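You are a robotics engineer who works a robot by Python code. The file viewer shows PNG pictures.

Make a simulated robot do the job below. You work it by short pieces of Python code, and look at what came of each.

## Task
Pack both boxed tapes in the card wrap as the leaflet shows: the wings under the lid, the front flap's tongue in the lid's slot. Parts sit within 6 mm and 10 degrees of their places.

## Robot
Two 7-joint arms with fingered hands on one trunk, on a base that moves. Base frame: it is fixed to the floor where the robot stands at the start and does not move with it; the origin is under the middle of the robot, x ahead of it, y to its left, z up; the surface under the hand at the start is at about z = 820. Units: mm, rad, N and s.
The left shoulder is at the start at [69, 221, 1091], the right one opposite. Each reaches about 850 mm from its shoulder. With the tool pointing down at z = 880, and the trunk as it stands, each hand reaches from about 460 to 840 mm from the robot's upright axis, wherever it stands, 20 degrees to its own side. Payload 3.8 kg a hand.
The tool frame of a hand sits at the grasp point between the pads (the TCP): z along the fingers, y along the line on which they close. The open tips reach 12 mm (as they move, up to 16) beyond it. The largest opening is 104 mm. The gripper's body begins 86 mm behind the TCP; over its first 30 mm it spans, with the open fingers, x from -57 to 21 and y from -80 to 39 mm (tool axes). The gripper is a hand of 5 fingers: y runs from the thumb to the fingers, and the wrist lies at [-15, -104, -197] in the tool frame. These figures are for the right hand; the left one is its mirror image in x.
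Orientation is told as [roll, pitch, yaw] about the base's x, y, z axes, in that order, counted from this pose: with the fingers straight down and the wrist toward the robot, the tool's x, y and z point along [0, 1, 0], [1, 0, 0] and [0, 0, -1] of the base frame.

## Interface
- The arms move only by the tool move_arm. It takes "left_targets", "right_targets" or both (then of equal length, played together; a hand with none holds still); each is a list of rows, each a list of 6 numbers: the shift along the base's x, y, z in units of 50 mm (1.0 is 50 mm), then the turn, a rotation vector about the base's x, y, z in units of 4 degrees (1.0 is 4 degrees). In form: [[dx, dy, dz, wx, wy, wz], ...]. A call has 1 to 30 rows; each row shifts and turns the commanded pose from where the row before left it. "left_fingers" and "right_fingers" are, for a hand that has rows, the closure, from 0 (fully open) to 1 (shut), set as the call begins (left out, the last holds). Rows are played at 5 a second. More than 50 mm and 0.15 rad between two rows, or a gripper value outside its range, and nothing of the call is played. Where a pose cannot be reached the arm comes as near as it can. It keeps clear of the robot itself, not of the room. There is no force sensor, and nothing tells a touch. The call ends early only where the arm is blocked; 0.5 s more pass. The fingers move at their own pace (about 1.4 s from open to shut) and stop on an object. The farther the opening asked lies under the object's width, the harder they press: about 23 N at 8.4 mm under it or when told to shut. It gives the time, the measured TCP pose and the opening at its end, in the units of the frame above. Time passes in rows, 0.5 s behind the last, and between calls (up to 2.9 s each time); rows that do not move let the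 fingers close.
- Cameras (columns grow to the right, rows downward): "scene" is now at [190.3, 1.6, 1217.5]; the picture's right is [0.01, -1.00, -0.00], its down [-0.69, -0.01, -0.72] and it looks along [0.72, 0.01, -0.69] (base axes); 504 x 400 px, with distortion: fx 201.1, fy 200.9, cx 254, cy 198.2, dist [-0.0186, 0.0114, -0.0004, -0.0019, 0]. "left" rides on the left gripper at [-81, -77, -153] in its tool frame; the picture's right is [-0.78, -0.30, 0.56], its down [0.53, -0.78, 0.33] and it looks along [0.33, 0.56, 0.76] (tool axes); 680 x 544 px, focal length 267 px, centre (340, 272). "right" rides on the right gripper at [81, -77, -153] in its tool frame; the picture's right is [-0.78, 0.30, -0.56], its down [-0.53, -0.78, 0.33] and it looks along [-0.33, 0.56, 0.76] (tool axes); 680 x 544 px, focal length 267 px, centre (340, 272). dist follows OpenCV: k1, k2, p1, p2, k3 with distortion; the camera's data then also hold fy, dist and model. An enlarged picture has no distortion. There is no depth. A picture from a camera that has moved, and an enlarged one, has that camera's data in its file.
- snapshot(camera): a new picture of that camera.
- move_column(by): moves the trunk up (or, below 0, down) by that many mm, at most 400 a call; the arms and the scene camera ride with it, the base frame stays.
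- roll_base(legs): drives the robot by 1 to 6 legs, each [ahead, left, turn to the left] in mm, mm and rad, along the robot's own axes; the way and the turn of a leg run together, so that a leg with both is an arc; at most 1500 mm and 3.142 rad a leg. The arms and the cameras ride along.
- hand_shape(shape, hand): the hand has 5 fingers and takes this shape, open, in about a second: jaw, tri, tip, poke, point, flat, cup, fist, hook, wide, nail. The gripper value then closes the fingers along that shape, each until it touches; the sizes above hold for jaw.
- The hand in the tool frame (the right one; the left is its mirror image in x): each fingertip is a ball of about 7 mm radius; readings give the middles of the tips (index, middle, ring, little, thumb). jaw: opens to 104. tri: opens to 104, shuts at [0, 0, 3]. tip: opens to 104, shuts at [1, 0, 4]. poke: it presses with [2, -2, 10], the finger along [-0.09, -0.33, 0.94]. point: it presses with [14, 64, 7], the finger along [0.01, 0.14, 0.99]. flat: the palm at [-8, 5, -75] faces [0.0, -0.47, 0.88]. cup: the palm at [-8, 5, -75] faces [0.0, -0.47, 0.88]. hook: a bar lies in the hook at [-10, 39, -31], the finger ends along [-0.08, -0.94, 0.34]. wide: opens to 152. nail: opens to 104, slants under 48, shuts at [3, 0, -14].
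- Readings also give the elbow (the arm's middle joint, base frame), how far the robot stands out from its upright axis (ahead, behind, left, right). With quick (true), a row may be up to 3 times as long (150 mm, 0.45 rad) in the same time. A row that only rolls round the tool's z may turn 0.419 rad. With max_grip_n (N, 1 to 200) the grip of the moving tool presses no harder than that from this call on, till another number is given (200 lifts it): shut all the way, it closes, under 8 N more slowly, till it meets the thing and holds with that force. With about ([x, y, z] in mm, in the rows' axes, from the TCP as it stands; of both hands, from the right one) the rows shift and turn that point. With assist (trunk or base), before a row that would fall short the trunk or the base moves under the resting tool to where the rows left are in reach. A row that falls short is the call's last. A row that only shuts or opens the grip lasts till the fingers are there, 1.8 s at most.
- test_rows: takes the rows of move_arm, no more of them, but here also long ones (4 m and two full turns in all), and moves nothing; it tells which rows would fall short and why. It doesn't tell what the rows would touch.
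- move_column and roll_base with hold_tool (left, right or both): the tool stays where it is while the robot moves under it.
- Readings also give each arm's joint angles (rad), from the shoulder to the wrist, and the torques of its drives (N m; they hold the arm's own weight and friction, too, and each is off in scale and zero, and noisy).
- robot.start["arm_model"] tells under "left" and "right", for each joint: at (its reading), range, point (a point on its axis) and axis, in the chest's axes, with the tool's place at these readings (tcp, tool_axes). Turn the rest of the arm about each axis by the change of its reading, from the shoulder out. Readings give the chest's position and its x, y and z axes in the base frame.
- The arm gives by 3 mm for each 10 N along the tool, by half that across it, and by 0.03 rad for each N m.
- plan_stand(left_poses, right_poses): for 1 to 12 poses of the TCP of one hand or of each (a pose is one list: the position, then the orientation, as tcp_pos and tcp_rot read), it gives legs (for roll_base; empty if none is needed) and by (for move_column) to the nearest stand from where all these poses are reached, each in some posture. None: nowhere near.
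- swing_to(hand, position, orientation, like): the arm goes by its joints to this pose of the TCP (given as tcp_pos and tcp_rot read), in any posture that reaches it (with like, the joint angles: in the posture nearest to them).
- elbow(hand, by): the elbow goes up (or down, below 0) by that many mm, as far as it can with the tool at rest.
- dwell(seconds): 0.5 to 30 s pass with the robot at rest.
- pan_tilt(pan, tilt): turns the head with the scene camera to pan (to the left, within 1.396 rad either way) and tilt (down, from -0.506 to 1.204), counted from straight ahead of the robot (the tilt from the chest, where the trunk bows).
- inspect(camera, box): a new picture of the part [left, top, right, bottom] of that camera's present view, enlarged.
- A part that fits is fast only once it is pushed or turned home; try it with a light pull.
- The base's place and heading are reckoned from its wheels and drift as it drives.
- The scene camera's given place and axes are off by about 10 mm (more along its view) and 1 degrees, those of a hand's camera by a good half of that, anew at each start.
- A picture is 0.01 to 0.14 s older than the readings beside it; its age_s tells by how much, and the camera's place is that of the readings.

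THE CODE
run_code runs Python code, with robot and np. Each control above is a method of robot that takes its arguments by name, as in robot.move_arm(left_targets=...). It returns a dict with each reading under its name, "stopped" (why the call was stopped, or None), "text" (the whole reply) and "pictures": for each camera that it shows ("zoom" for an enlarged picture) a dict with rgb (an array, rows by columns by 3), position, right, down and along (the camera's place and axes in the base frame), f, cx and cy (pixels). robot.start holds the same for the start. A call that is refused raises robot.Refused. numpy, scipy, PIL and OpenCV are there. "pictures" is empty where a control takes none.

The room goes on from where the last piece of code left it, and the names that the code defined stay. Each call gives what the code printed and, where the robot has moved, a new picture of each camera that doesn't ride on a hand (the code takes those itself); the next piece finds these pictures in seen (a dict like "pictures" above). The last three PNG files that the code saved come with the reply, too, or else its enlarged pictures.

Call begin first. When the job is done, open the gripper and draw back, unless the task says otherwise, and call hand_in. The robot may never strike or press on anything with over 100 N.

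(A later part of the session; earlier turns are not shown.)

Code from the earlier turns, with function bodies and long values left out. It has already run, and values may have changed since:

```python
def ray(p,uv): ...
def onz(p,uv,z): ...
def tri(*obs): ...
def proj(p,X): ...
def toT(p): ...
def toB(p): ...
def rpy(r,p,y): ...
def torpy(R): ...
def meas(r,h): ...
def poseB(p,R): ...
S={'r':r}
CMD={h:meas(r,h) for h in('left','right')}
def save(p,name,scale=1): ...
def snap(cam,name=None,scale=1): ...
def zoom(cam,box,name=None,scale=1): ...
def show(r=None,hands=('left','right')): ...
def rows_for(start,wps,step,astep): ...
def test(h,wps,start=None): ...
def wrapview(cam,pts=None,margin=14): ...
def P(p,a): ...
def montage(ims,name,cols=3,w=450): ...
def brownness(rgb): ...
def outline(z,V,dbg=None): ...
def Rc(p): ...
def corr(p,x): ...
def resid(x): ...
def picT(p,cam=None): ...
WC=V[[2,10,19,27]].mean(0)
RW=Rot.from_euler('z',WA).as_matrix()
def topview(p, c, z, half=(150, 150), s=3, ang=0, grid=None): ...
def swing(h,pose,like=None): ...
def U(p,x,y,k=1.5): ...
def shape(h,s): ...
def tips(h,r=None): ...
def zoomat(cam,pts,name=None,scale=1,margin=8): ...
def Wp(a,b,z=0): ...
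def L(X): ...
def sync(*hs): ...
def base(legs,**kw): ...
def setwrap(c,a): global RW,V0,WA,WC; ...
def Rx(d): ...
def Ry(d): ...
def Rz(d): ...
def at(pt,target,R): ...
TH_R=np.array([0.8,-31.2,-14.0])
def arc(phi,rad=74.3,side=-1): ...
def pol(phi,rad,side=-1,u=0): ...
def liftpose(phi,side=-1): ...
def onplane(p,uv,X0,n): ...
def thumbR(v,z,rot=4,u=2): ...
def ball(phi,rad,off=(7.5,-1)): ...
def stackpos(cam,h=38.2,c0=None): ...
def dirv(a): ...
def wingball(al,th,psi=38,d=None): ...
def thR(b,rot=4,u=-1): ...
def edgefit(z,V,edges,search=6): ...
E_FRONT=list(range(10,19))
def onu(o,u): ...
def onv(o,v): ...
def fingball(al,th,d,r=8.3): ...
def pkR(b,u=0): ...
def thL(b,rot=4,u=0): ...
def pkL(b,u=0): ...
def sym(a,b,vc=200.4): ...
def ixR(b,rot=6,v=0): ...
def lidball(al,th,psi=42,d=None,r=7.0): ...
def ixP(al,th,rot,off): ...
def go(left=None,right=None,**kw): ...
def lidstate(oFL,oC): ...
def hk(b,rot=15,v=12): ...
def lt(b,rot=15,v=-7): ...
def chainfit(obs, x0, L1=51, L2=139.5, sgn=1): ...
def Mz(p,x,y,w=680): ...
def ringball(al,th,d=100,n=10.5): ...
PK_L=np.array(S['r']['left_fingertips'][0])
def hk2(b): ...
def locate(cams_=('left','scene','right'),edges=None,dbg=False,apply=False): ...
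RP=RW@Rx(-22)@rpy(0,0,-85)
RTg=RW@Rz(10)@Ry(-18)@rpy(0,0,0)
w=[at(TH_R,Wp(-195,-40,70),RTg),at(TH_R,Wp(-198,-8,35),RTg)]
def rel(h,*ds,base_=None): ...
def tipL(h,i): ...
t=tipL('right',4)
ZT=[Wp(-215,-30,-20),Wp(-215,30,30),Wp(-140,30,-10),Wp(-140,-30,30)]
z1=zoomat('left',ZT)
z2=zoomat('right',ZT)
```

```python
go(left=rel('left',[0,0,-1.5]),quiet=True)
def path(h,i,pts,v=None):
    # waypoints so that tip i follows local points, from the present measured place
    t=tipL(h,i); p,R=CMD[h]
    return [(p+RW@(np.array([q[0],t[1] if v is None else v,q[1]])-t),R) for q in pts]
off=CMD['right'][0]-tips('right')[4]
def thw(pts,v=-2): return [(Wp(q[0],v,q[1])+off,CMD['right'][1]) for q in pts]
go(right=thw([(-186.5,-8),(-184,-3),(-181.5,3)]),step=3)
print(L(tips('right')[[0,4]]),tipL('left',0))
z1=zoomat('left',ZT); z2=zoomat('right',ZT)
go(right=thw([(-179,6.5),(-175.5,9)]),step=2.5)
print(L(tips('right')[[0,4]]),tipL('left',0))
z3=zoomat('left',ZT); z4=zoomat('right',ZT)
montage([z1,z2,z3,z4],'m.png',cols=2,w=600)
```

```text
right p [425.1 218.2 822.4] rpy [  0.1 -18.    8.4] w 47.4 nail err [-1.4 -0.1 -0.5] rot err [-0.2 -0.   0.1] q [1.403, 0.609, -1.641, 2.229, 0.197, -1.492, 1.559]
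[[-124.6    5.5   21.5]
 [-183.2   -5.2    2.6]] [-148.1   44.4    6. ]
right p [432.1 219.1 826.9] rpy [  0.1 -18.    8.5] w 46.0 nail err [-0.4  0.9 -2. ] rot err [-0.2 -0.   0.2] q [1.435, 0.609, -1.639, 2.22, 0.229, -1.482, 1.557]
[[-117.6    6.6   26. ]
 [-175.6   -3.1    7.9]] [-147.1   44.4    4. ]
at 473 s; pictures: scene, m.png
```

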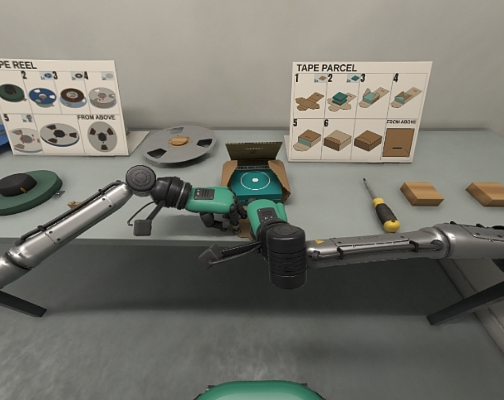

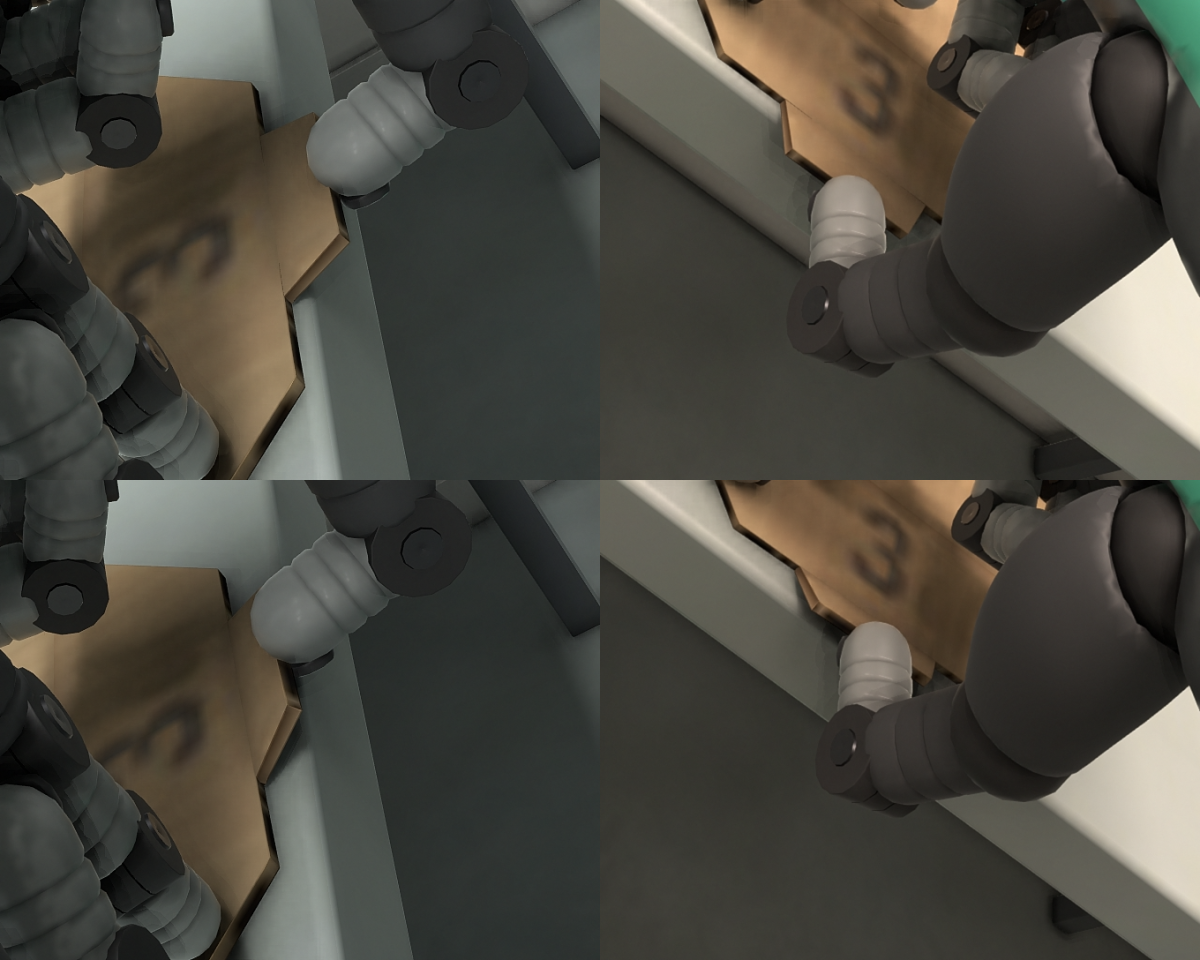

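```python
c,a=locate(('left','right'),edges=E_FRONT)
save(z3,'z1.png',1.5); save(z4,'z2.png',1.5)
print(proj(z3,[tips('right')[4]])*1.5,proj(z4,[tips('right')[4]])*1.5)
```

```text
wrap [579.7 238.2 823.4] 1.87 med nan [0, 0] maxcorr 0.0
[[496.3 242.3]] [[475.7 299.9]]
at 473 s; pictures: z1.png, z2.png
```

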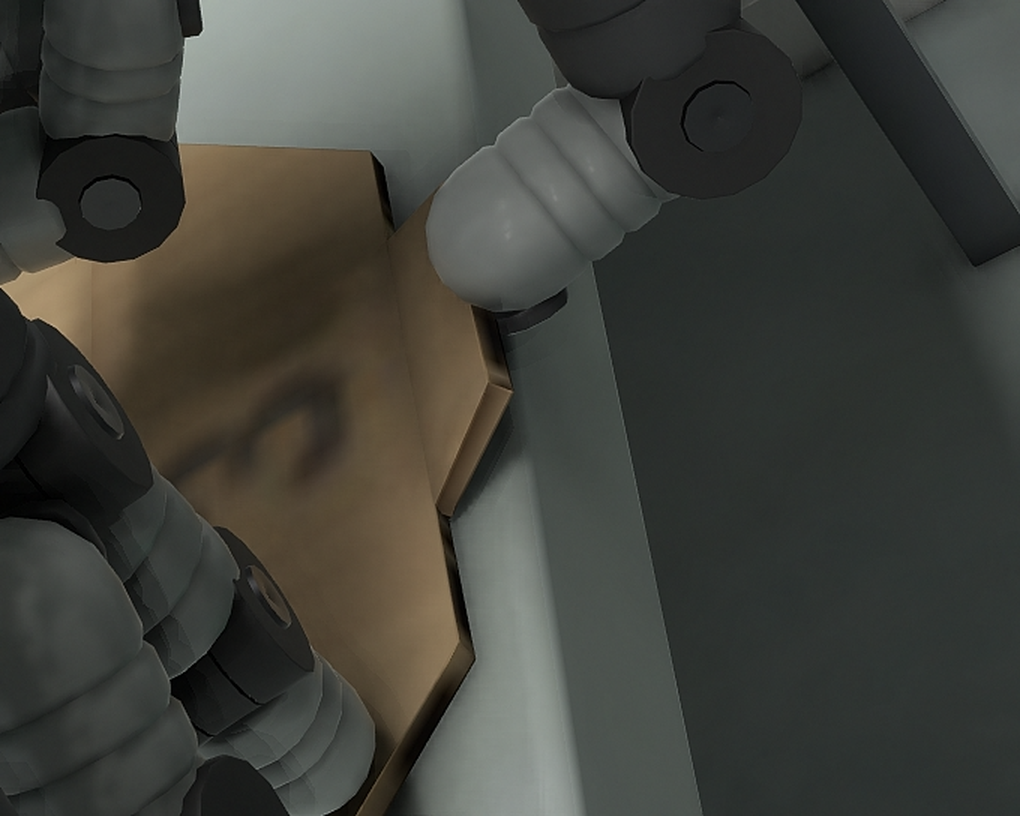

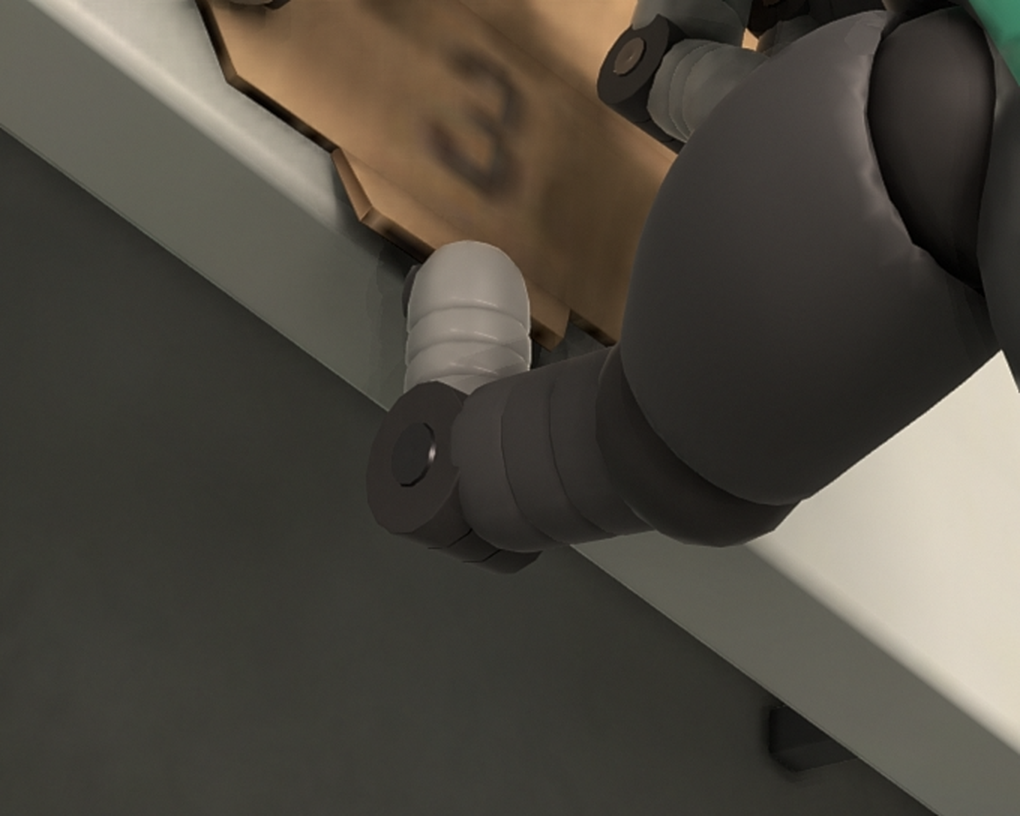

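```python
for n,a,b in [('shoulder',(461,640),(238,75)),('notchL',(437,507),(339,148)),('tipL',(488,383),(372,207)),('notchR',(387,240),(570,310))]:
    X,e=tri(U(z3,*a),U(z4,*b)); print(n,L(X),e, L(onz(*U(z3,*a),WC[2])))
print(tipL('right',4))
```

```text
shoulder [-163.6   37.6    1.3] [0.2 0.2] [-162.7   36.     0. ]
notchL [-162.4   20.     0.8] [0.3 0.3] [-161.7   18.7    0. ]
tipL [-172.3   14.7    6.7] [0.3 0.3] [-168.7    5.8    0. ]
notchR [-160.   -22.8    1. ] [0.4 0.4] [-159.1  -24.8    0. ]
[-175.6   -3.1    7.9]
at 473 s; pictures: none, as the robot has not moved
```

```python
go(right=rel('right',[-10,0,-3],[-25,0,0]),step=6,quiet=True)
go(left=rel('left',[-13,9,0]),step=3)
print(tipL('left',0))
z3=zoomat('left',ZT,'z1.png',1.5); z4=zoomat('right',ZT,'z2.png',1.5)
```

```text
left p [418.1 274.7 830.2] rpy [ -2.1 -22.2 -85.9] w 0.2 poke err [2.2 1.4 2.7] rot err [-0.  -0.1  0.1] q [0.897, 0.878, -0.852, 1.85, 1.885, -1.0, -0.965]
[-159.6   59.9    4.9]
at 476 s; pictures: scene, z1.png, z2.png
```

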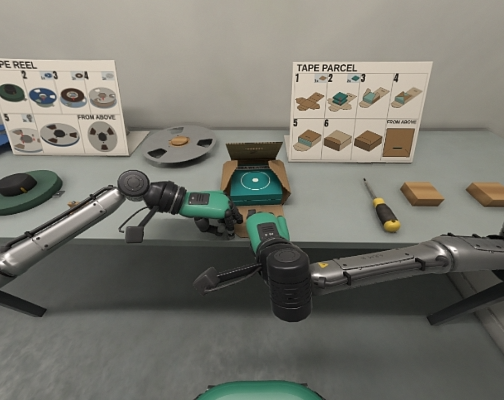

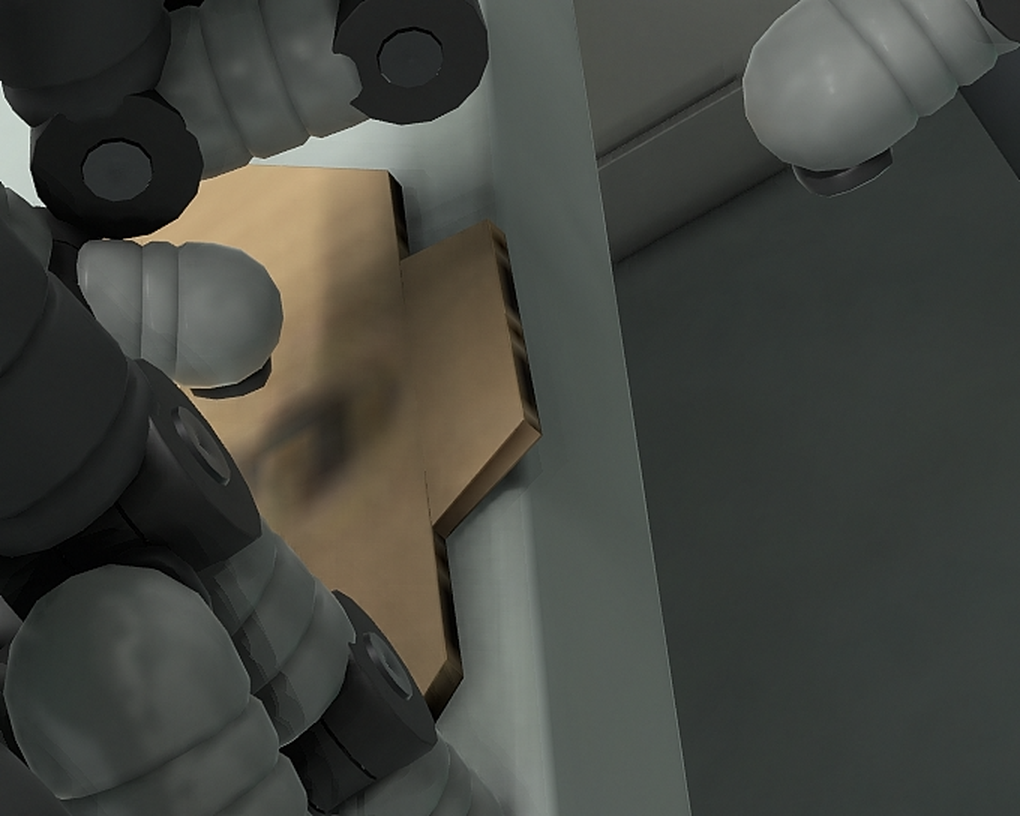

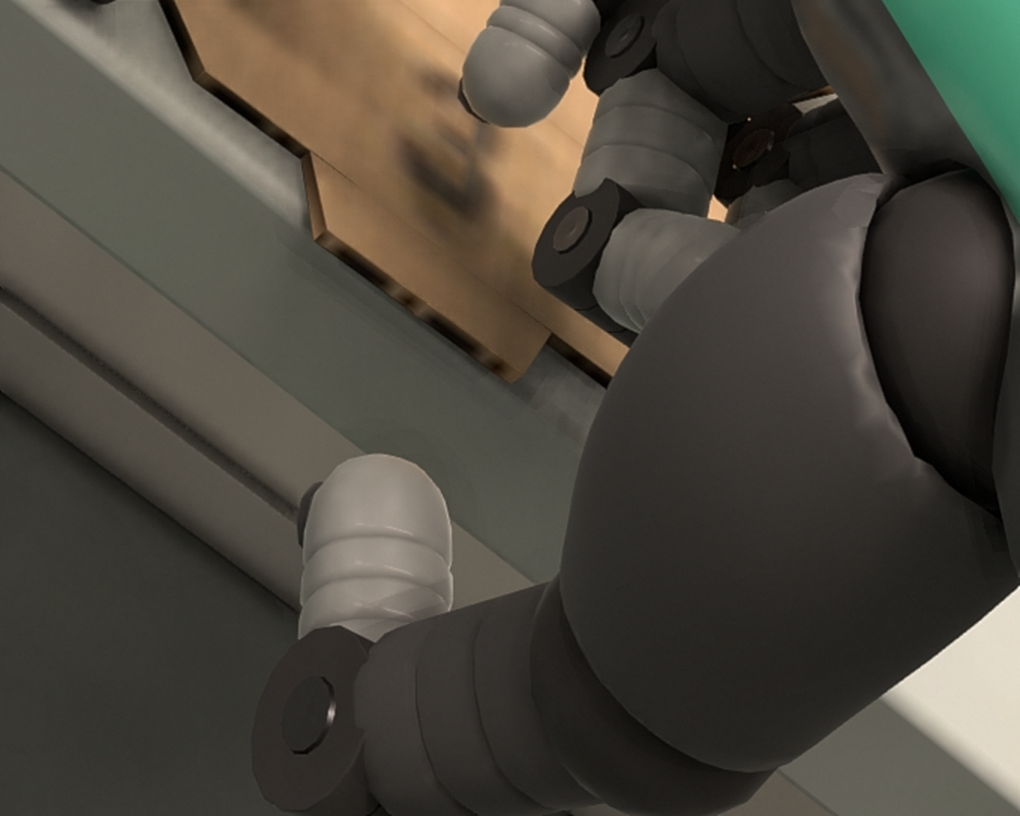

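```python
t=tips('left')[0]
z=zoomat('right',[t+np.array(d) for d in [(-25,-25,-10),(25,25,35),(-25,25,-10),(25,-25,35)]],'z1.png',1)
print(S['r']['left_fingertips'])
go(left=rel('left',[0,0,30]),step=10)
print(S['r']['left_fingertips'],tipL('left',0))
a=snap('right','r.png',1.5)
```

```text
[[-2.6, -4.2, 0.7], [8.6, -4.2, -46.8], [24.8, -6.7, -54.6], [37.6, -8.4, -62.2], [-6.0, -3.1, -40.9]]
left p [416.6 273.1 857. ] rpy [ -2.2 -22.  -85.8] w 0.2 poke err [ 0.7 -0.2 -0.5] rot err [0.1 0.1 0.1] q [0.937, 0.888, -0.831, 1.883, 1.89, -1.03, -0.901]
[[-2.9, -1.4, 2.0], [8.6, -4.2, -46.8], [24.8, -6.7, -54.6], [37.6, -8.4, -62.2], [-6.0, -3.1, -40.9]] [-161.3   55.2   31.6]
at 477 s; pictures: scene, z1.png, r.png
```

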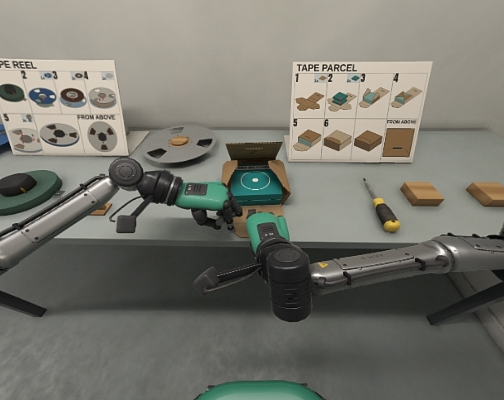

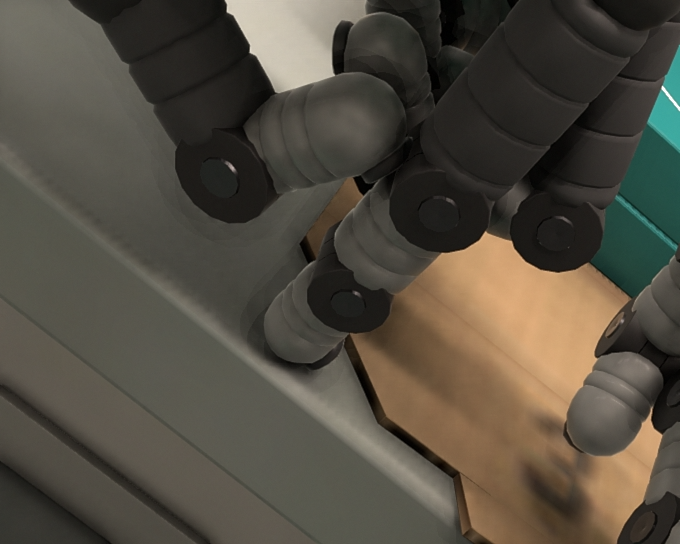

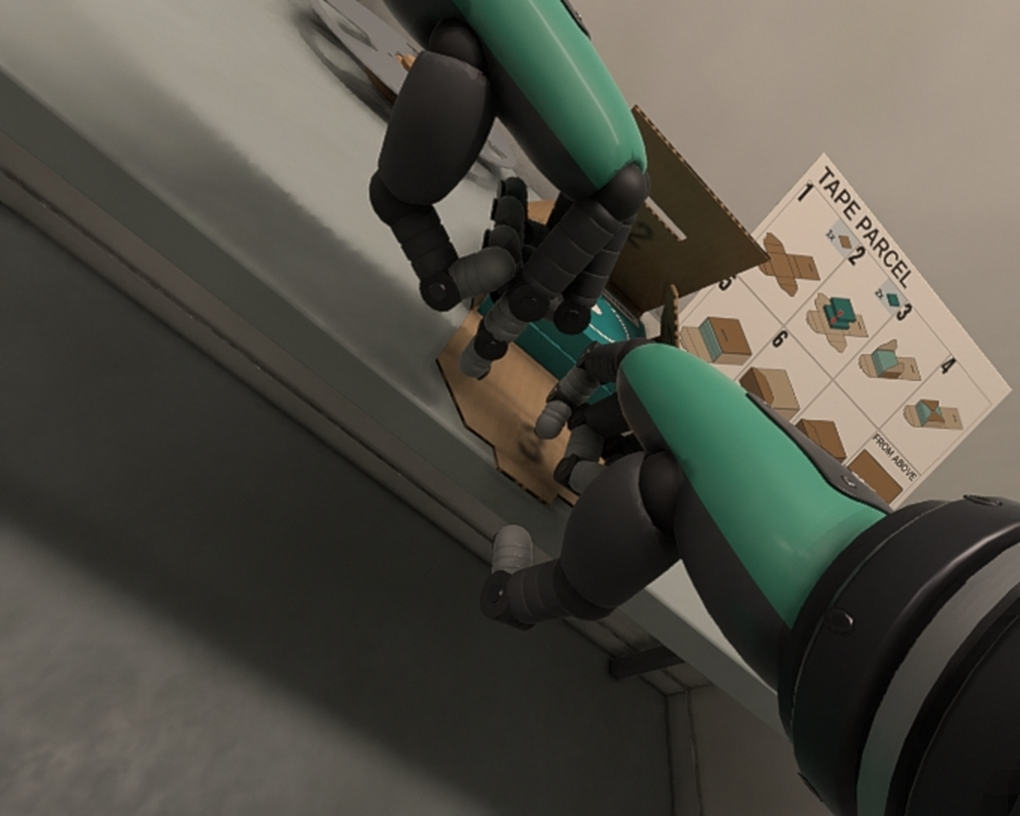

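```python
RP=RW@Rx(-5)@rpy(0,0,-85)
go(left=[(Wp(-150,110,70),RP)],quiet=True)
shape('left','point')
sync()
print(L(tips('left')))
c,a=locate(('left','right','scene'),edges=E_FRONT,dbg=True)
a=snap('right','r.png',1.5);a=snap('left','l.png',1.5)
```

```text
left point 0.2 [[-14.1, 64.2, -1.7], [8.8, -7.7, -55.0], [24.7, -9.9, -59.1], [36.7, -10.1, -62.1], [-18.6, 33.1, -27.3]]
[[-156.4   46.3   75. ]
 [-139.9  124.1  121.9]
 [-124.3  128.1  125.7]
 [-112.4  129.6  128.6]
 [-163.6   78.9   97.9]]
wrap [580.5 222.6 823.2] 2.23 med 0.55 [7, 3, 4] maxcorr 0.7
at 480 s; pictures: scene, a.png, r.png, l.png
```

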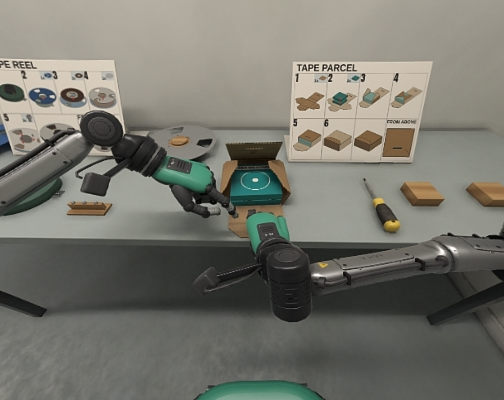

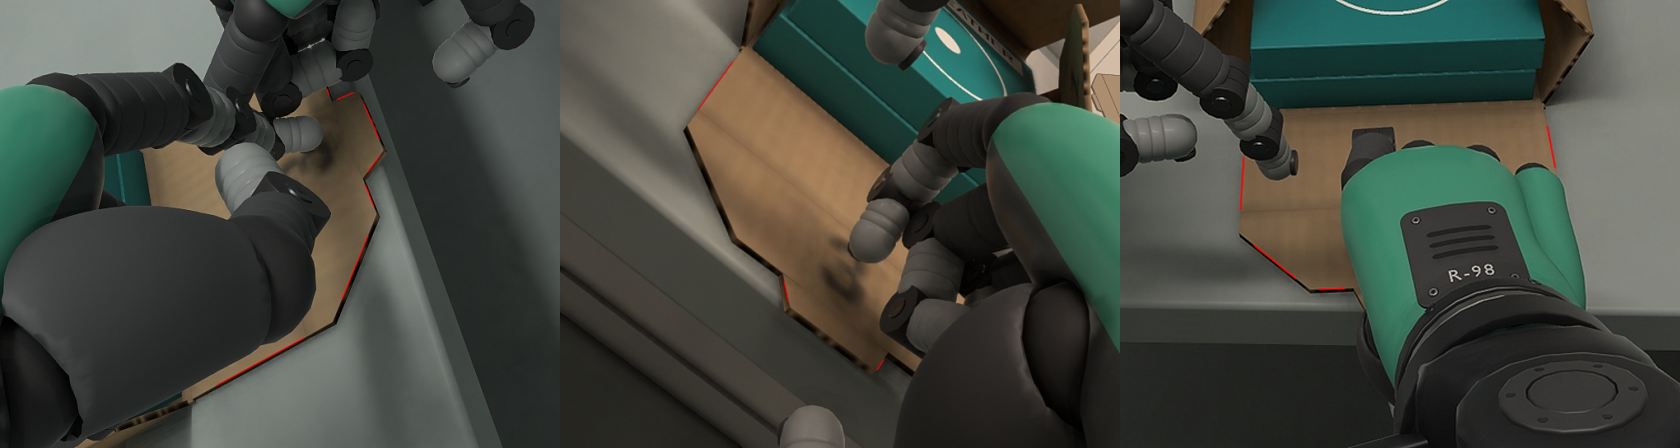

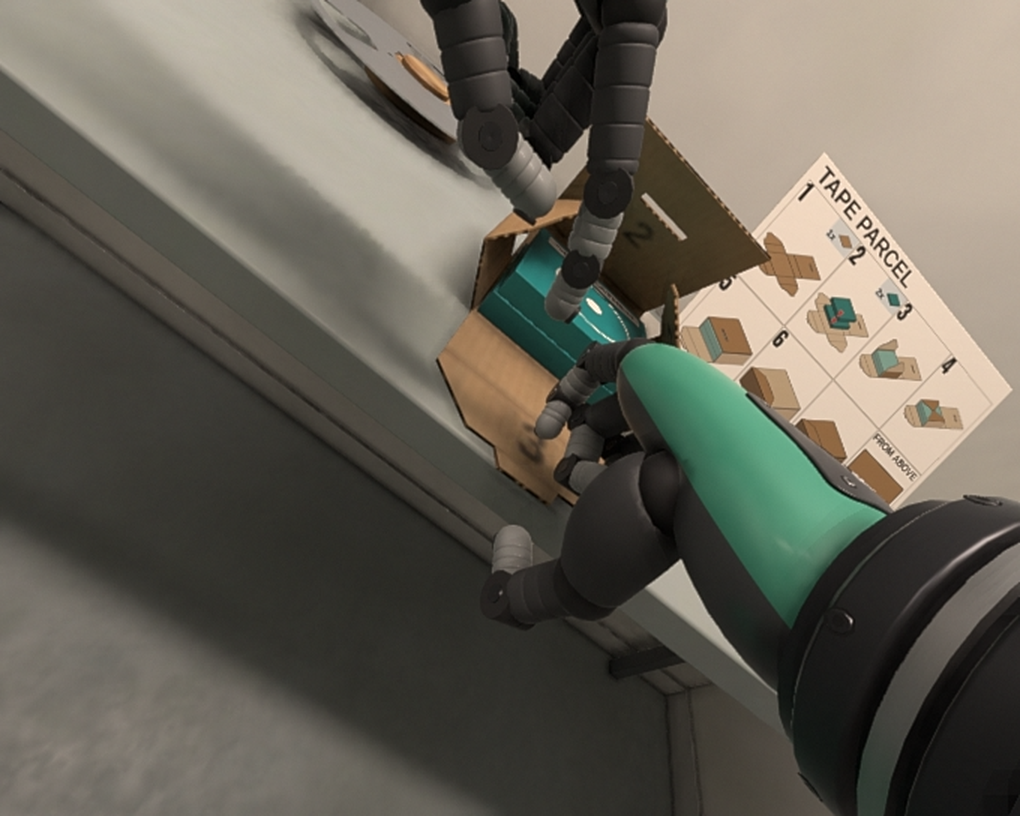

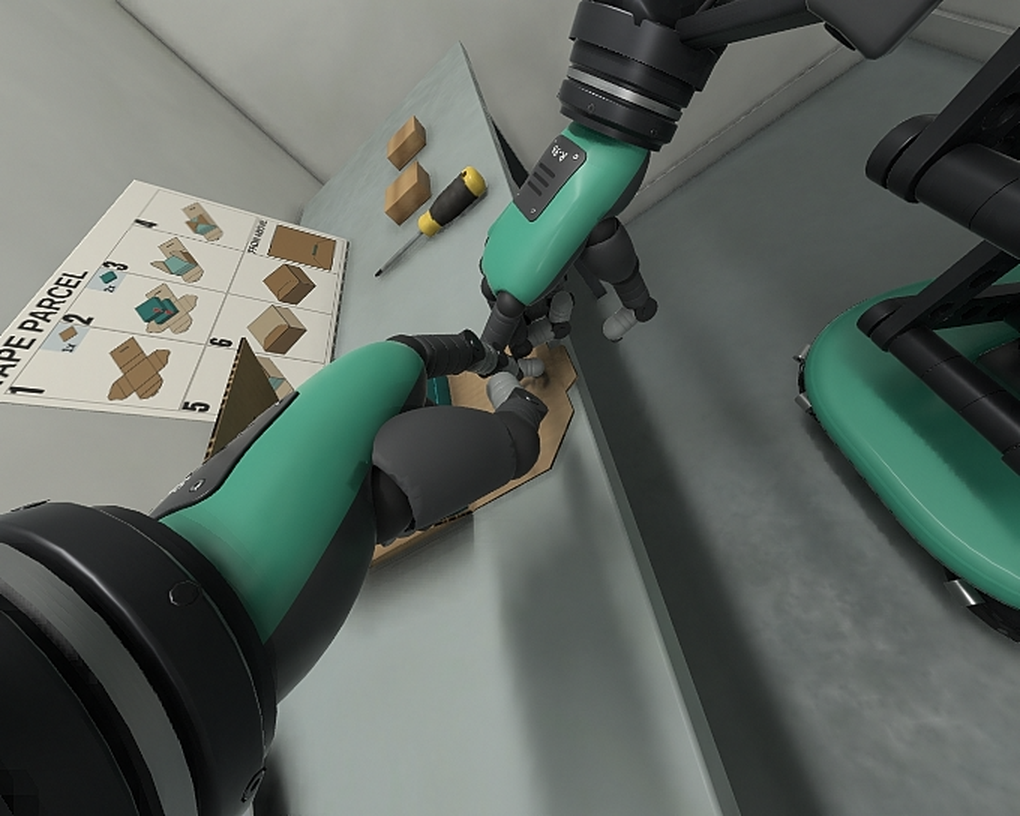

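```python
c,a=locate(('left','right','scene'),edges=E_FRONT,apply=True)
go(right=rel('right',[-10,-25,10]),quiet=True)
t=tipL('left',0)
go(left=rel('left',np.array([-146,28,13])-t),step=15,quiet=True)
sync('left'); t=tipL('left',0); print(t)
go(left=rel('left',np.array([-146,28,3.5])-t),step=4)
print(tipL('left',0),S['r']['left_fingertips'][0])
go(left=rel('left',[-15,9,0]),step=3)
print(tipL('left',0),S['r']['left_fingertips'][0])
c,a=locate(('left','right','scene'),edges=E_FRONT,dbg=True)
z3=zoomat('left',ZT,'z1.png',1.5); z4=zoomat('right',ZT,'z2.png',1.5)
```

```text
wrap [580.5 222.7 823.2] 2.22 med 0.5 [7, 3, 4] maxcorr 0.8
[-147.1   28.    14.1]
left p [442.5 306.4 822.7] rpy [ -0.4  -5.  -86.1] w 0.0 point err [-0.8 -1.7  1.8] rot err [-0.3 -0.   0.1] q [1.094, 0.84, -0.96, 1.791, 1.665, -1.185, -0.791]
[-146.8   26.3    5.6] [-14.1, 62.6, -0.6]
left p [428.6 316.6 822.1] rpy [ -0.5  -5.2 -85.8] w 0.0 point err [0.6 0.1 1.2] rot err [-0.5  0.1  0.3] q [1.061, 0.897, -0.942, 1.857, 1.676, -1.168, -0.782]
[-160.    37.     5.2] [-14.1, 62.6, -0.6]
wrap [580.7 222.4 823.4] 2.32 med 0.69 [5, 2, 3] maxcorr 1.4
at 485 s; pictures: scene, a.png, z1.png, z2.png
```

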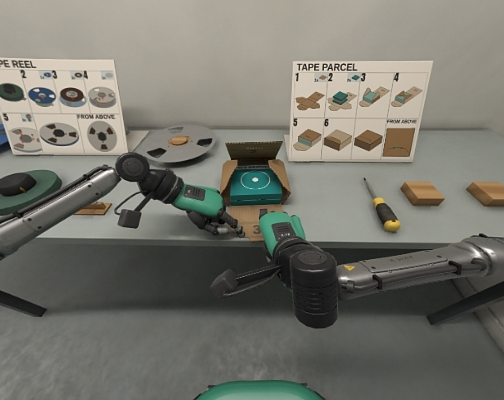

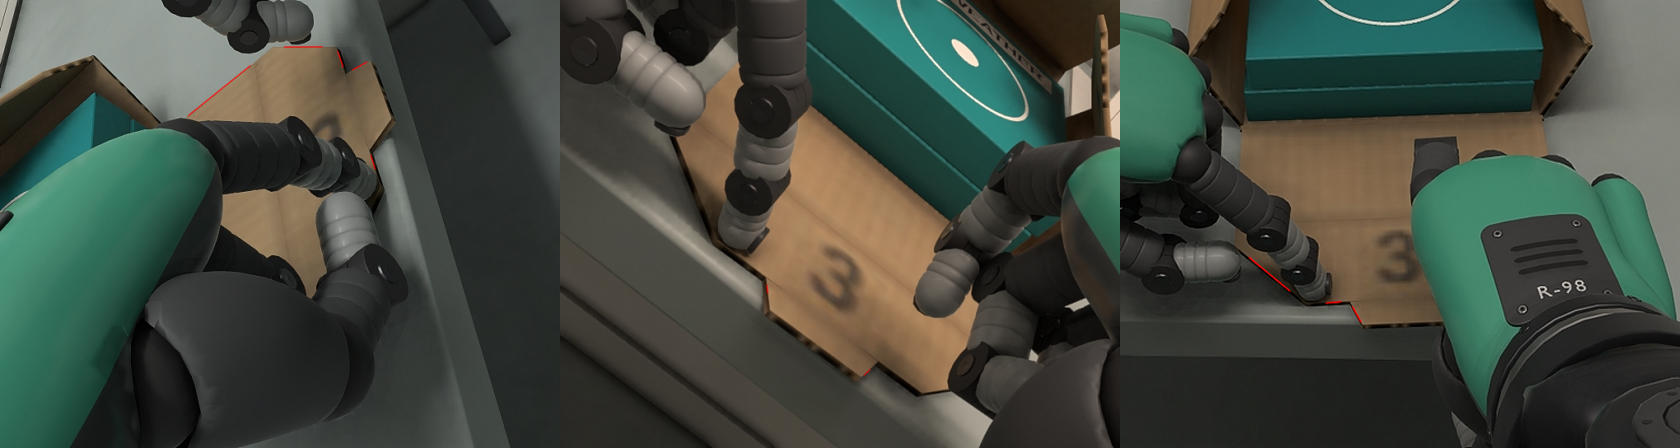

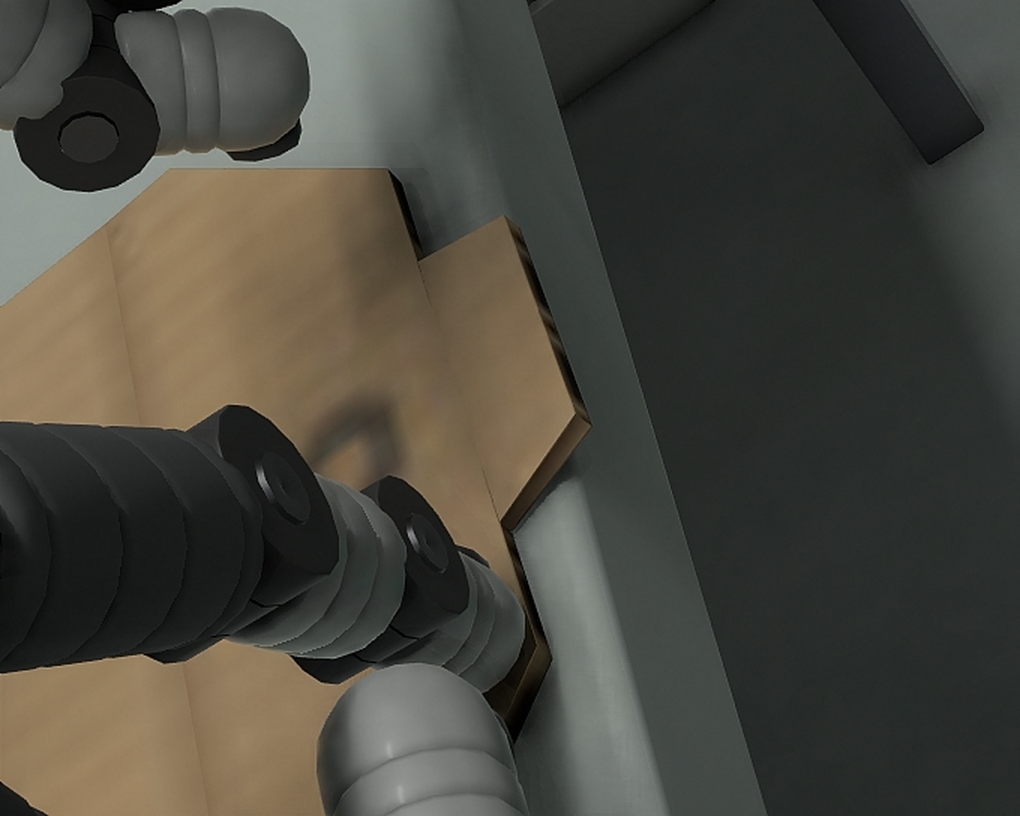

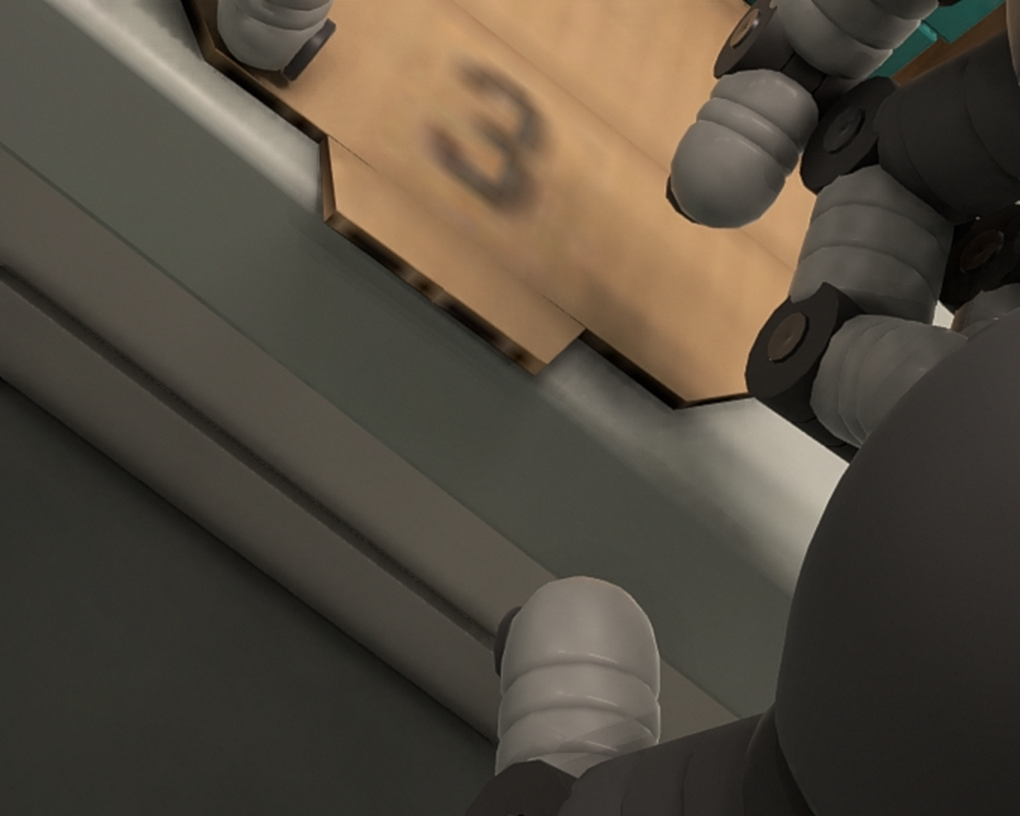

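```python
go(left=rel('left',[0,0,25],[10,60,70]),right=[(Wp(-170,-60,45),RTg),(Wp(-150,-170,110),RW@Rz(35)@rpy(0,0,0))],quiet=True)
sync()
for f in (0.0,0.3,0.6):
    go(left=rel('left',[0,0,0]),lf=f,quiet=True); print(f,S['r']['left_fingertips'])
shape('left','poke')
RB=RW@Ry(-5)@rpy(0,0,-80)
print(test('left',[at(PK_L,Wp(0,160,150),RB),at(PK_L,Wp(120,120,60),RB),at(PK_L,Wp(120,0,30),RB),at(PK_L,Wp(85,-5,30),RB)]))
c,a=locate(('left','right','scene'),edges=E_FRONT,apply=True)
a=snap('scene','s.png',2)
```

```text
0.0 [[-14.2, 61.8, 0.0], [9.6, -7.9, -56.9], [24.1, -9.9, -61.7], [37.3, -9.1, -66.9], [-17.1, 30.6, -26.5]]
0.3 [[-14.2, 61.8, 0.0], [9.6, -7.9, -56.9], [24.1, -9.9, -61.7], [37.3, -9.1, -66.9], [-17.1, 30.6, -26.5]]
0.6 [[-14.2, 61.8, 0.0], [9.6, -7.9, -56.9], [24.1, -9.9, -61.7], [37.3, -9.1, -66.9], [-17.1, 30.6, -26.5]]
left poke 0.0 [[-1.5, 4.9, 3.7], [9.0, -2.9, -45.2], [24.9, -6.4, -52.3], [38.0, -10.1, -55.3], [-12.3, 1.0, -39.6]]
left hand would fall short: row 2, 3, 4 (row 2: the arm is stretched; short by 34.0 mm and 0.0 rad; the last pose is in reach with the trunk moved by -150.0 mm; with assist the robot looks for a place from which the rows are in reach)
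left fingertips at the last pose, as now bent (base frame): [[795.0, 426.0, 854.0], [803.0, 434.0, 904.0], [818.0, 437.0, 913.0], [831.0, 438.0, 917.0], [781.0, 430.0, 896.0]]
wrap [581.3 221.9 823.2] 2.07 med 0.3 [7, 8, 8] maxcorr 2.8
at 500 s; pictures: scene, s.png
```

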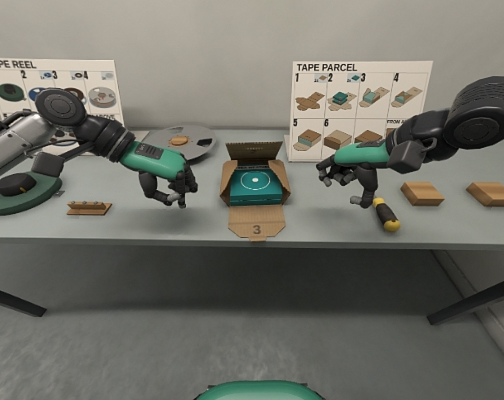

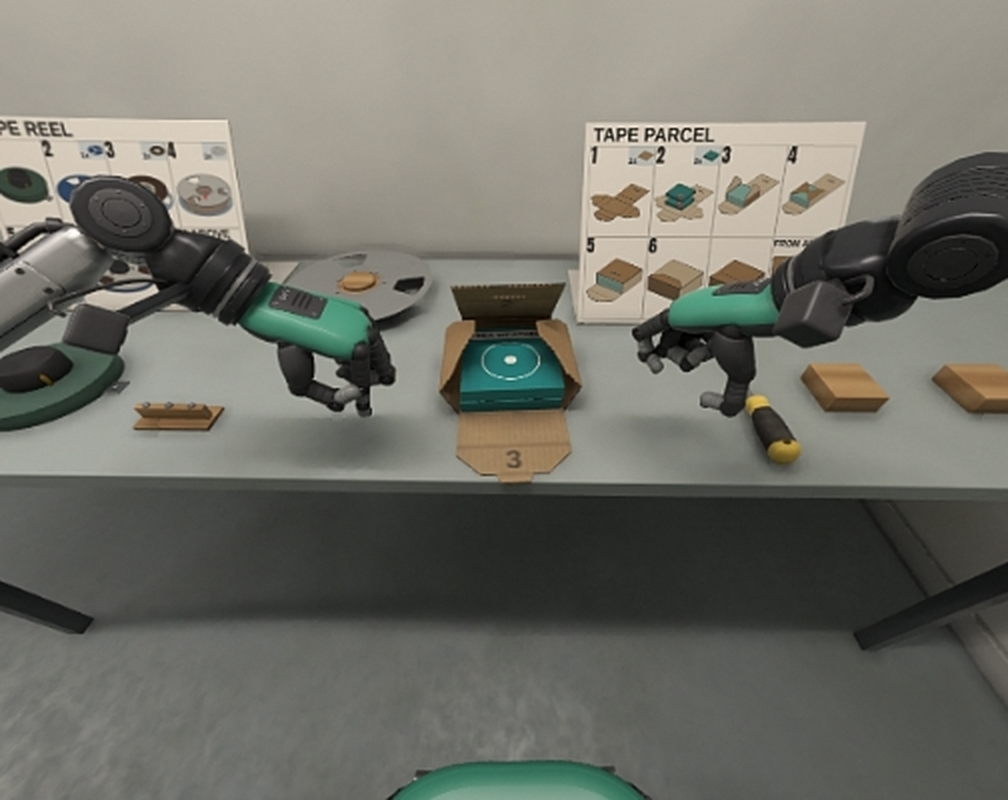

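```python
base([[70,0,0]])
c,a=locate(('left','right','scene'),edges=E_FRONT,apply=True)
RB=RW@Ry(-3)@rpy(0,0,-82)
w=[at(PK_L,Wp(0,165,110),RB),at(PK_L,Wp(128,130,75),RB),at(PK_L,Wp(128,-8,60),RB)]
print(test('left',w+[at(PK_L,Wp(125,-8,28),RB)]))
go(left=w[:2])
print(L(tips('left')))
a=snap('scene','s.png',2);a=snap('right','r.png',1.5);a=snap('left','l.png',1.5)
```

```text
base [ 25.5 213. ] 0.63 None [543.0, 357.0, 535.0, 558.0]
wrap [582.4 221.9 823.2] 2.1 med 0.28 [9, 9, 8] maxcorr 2.4
every row is in reach
left fingertips at the last pose, as now bent (base frame): [[833.0, 415.0, 852.0], [843.0, 420.0, 903.0], [859.0, 422.0, 912.0], [870.0, 422.0, 919.0], [827.0, 420.0, 896.0]]
left p [706.6 354.8 901. ] rpy [  2.6  -0.4 -80.3] w 0.0 poke err [-0.9 -1.4 -0.6] rot err [-0.   0.3 -0.4] q [1.55, 0.363, -0.932, 0.759, 1.585, -1.45, -1.133]
[[126.7 126.6  74.8]
 [135.3 132.9 125.2]
 [151.1 137.8 134.1]
 [161.5 140.9 141.7]
 [119.6 130.4 118.3]]
at 504 s; pictures: scene, s.png, r.png, l.png
```

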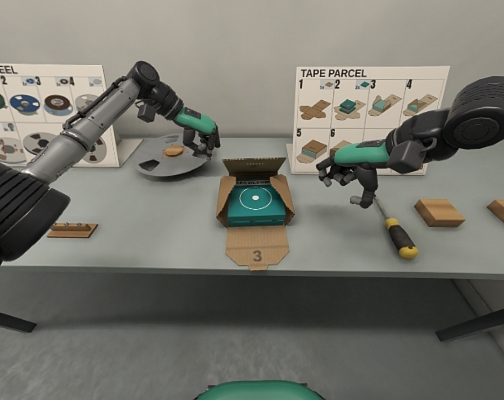

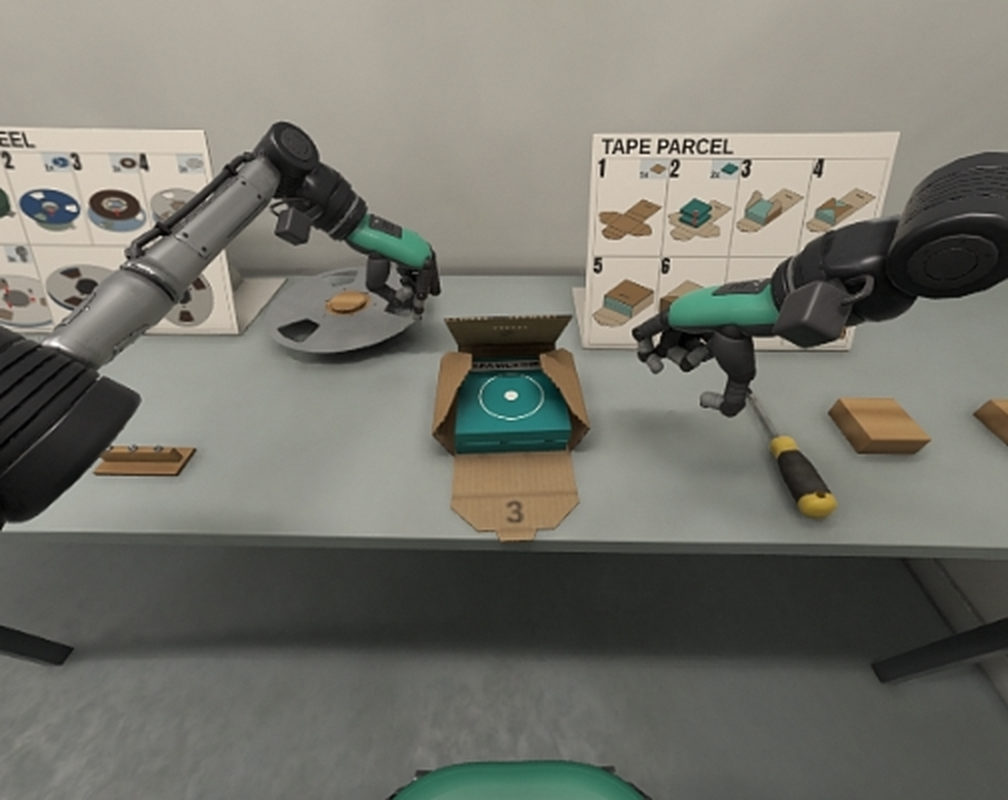

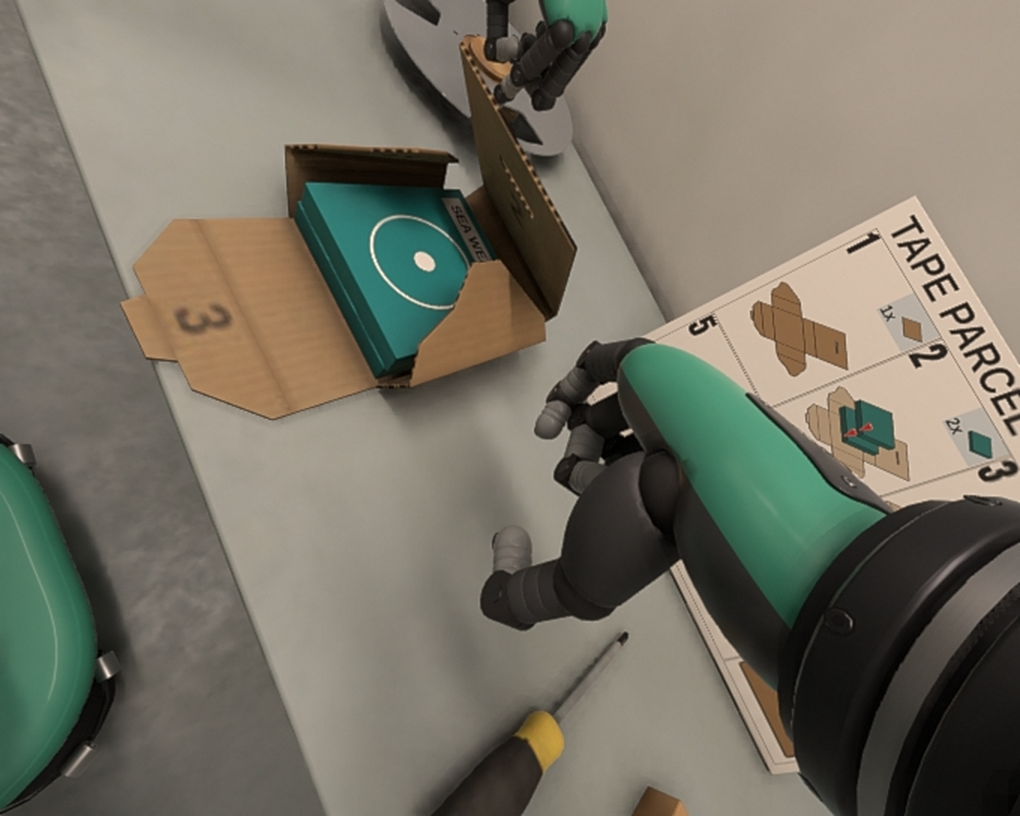

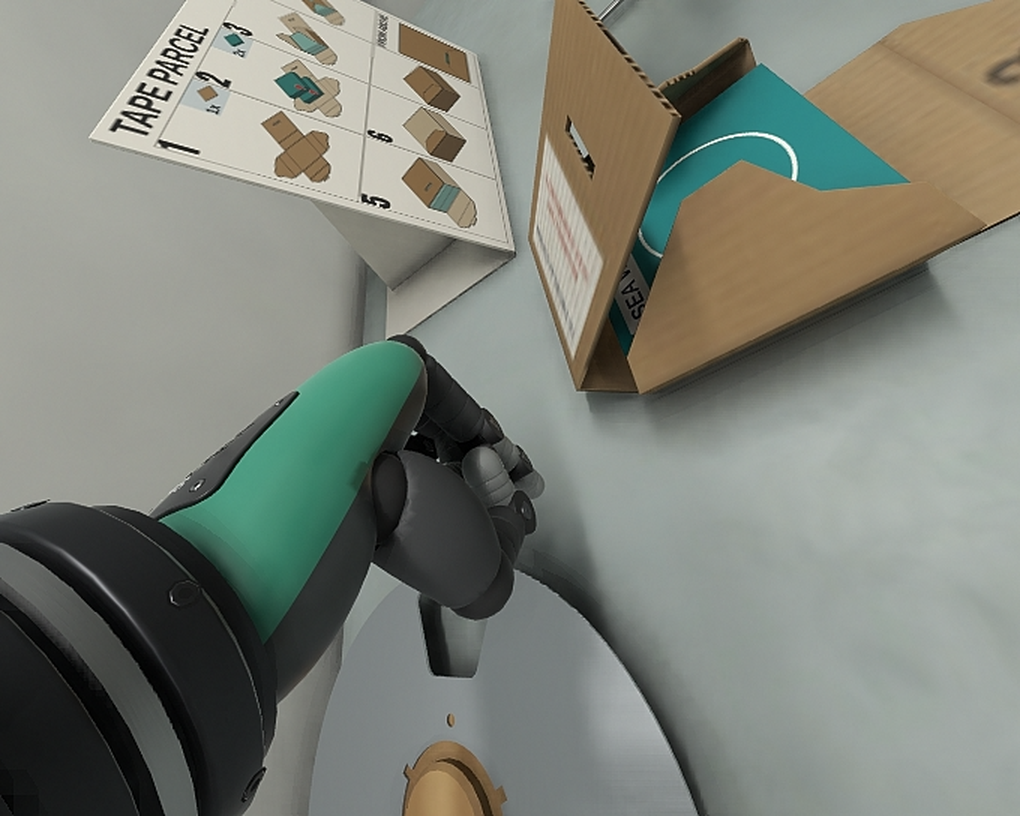

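```python
pl=snap('left'); pr=snap('right')
print(onv(U(pl,580,389),70),onv(U(pl,680,116),70),onv(U(pr,557,316),-70),onv(U(pr,577,247),-70))
RB=RW@Ry(2)@rpy(0,0,-84)
PKL=np.array(S['r']['left_fingertips'][0])
w=[at(PKL,Wp(126,-6,62),RB),at(PKL,Wp(120,-6,31),RB)]
print(test('left',w))
go(left=w,step=20)
print(L(tips('left')))
a=snap('right','r.png',1.5);a=snap('left','l.png',1.5)
```

```text
[101.9  70.   36.9] [  8.8  70.  143.3] [108.3 -70.   36. ] [ 12.1 -70.  144.6]
left hand would fall short: row 1, 2 (row 1: the arm is stretched; short by 22.0 mm and 0.017 rad; the last pose is in reach with the trunk moved by -150.0 mm; with assist the robot looks for a place from which the rows are in reach)
left fingertips at the last pose, as now bent (base frame): [[830.0, 420.0, 855.0], [844.0, 423.0, 905.0], [860.0, 425.0, 912.0], [873.0, 424.0, 919.0], [828.0, 424.0, 899.0]]
left p [709.2 245.6 891.2] rpy [ -1.    0.1 -81.7] w 0.0 poke err [ 4.1 23.6 34.2] rot err [-0.  -1.   0.2] q [1.679, -0.024, -0.937, 0.283, 1.538, -1.414, -1.204]
SHORT left [ 4.1 23.6 34.2] time_s: 505.5
left_tcp_pos: [843.4, 442.5, 891.2]
left_tcp_rot: [-0.018, 0.001, -1.67]
left_gripper_width: 0.0
left_shape: poke
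left_fingertips: [[-2.6, 1.4, 2.9], [9.1, -3.4, -47.1], [25.8, -6.1, -55.2], [36.8, -7.7, -62.3], [-7.1, -4.5, -40.7]]
left_joint angles: [1.679, -0.024, -0.937, 0.283, 1.5
Traceback (most recent call last):
  File "code117", line 7, in <module>
    go(left=w,step=20)
    ~~^^^^^^^^^^^^^^^^
  File "code84", line 7, in go
    print('SHORT',h,meas(r,h)[0]-CMD[h][0],r['text'][:300]); sync(h); raise RuntimeError('fell short')
                                                                      ^^^^^^^^^^^^^^^^^^^^^^^^^^^^^^^^
RuntimeError: fell short
at 505 s; pictures: scene
```

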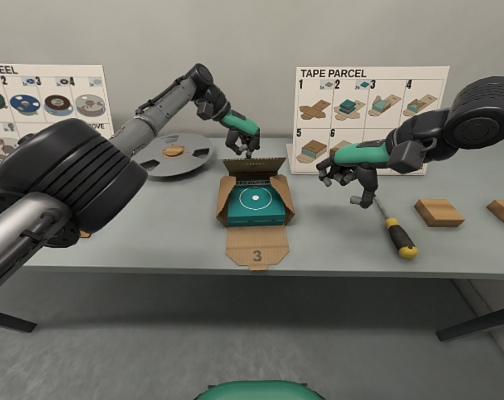

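```python
base([[40,0,0]],hold_tool='both')
c,a=locate(('scene','right'),edges=E_FRONT,apply=True)
PKL=np.array(S['r']['left_fingertips'][0])
w=[at(PKL,Wp(126,-6,62),RB),at(PKL,Wp(120,-6,30),RB)]
tx=test('left',w); print(tx)
if 'every row' in tx:
    go(left=w,step=15)
print(L(tips('left')))
a=snap('right','r.png',1.5);a=snap('left','l.png',1.5)
```

```text
base [ 68.2 214.7] 0.57 None [706.0, 343.0, 350.0, 568.0]
wrap [582.5 221.7 823.3] 2.05 med 0.32 [8, 9] maxcorr 1.3
every row is in reach
left fingertips at the last pose, as now bent (base frame): [[831.0, 420.0, 854.0], [845.0, 423.0, 903.0], [861.0, 424.0, 911.0], [874.0, 424.0, 917.0], [829.0, 425.0, 898.0]]
left p [704.9 221.5 857.4] rpy [ -2.    0.3 -81.9] w 0.0 poke err [-0.3 -0.3  1.3] rot err [0.1 0.  0. ] q [1.471, 0.194, -1.021, 0.86, 1.543, -1.344, -0.909]
[[119.7  -6.2  31.3]
 [132.6  -0.3  80.8]
 [149.2   4.1  88.4]
 [160.2   6.8  95.1]
 [116.2  -1.   75. ]]
at 508 s; pictures: scene, r.png, l.png
```

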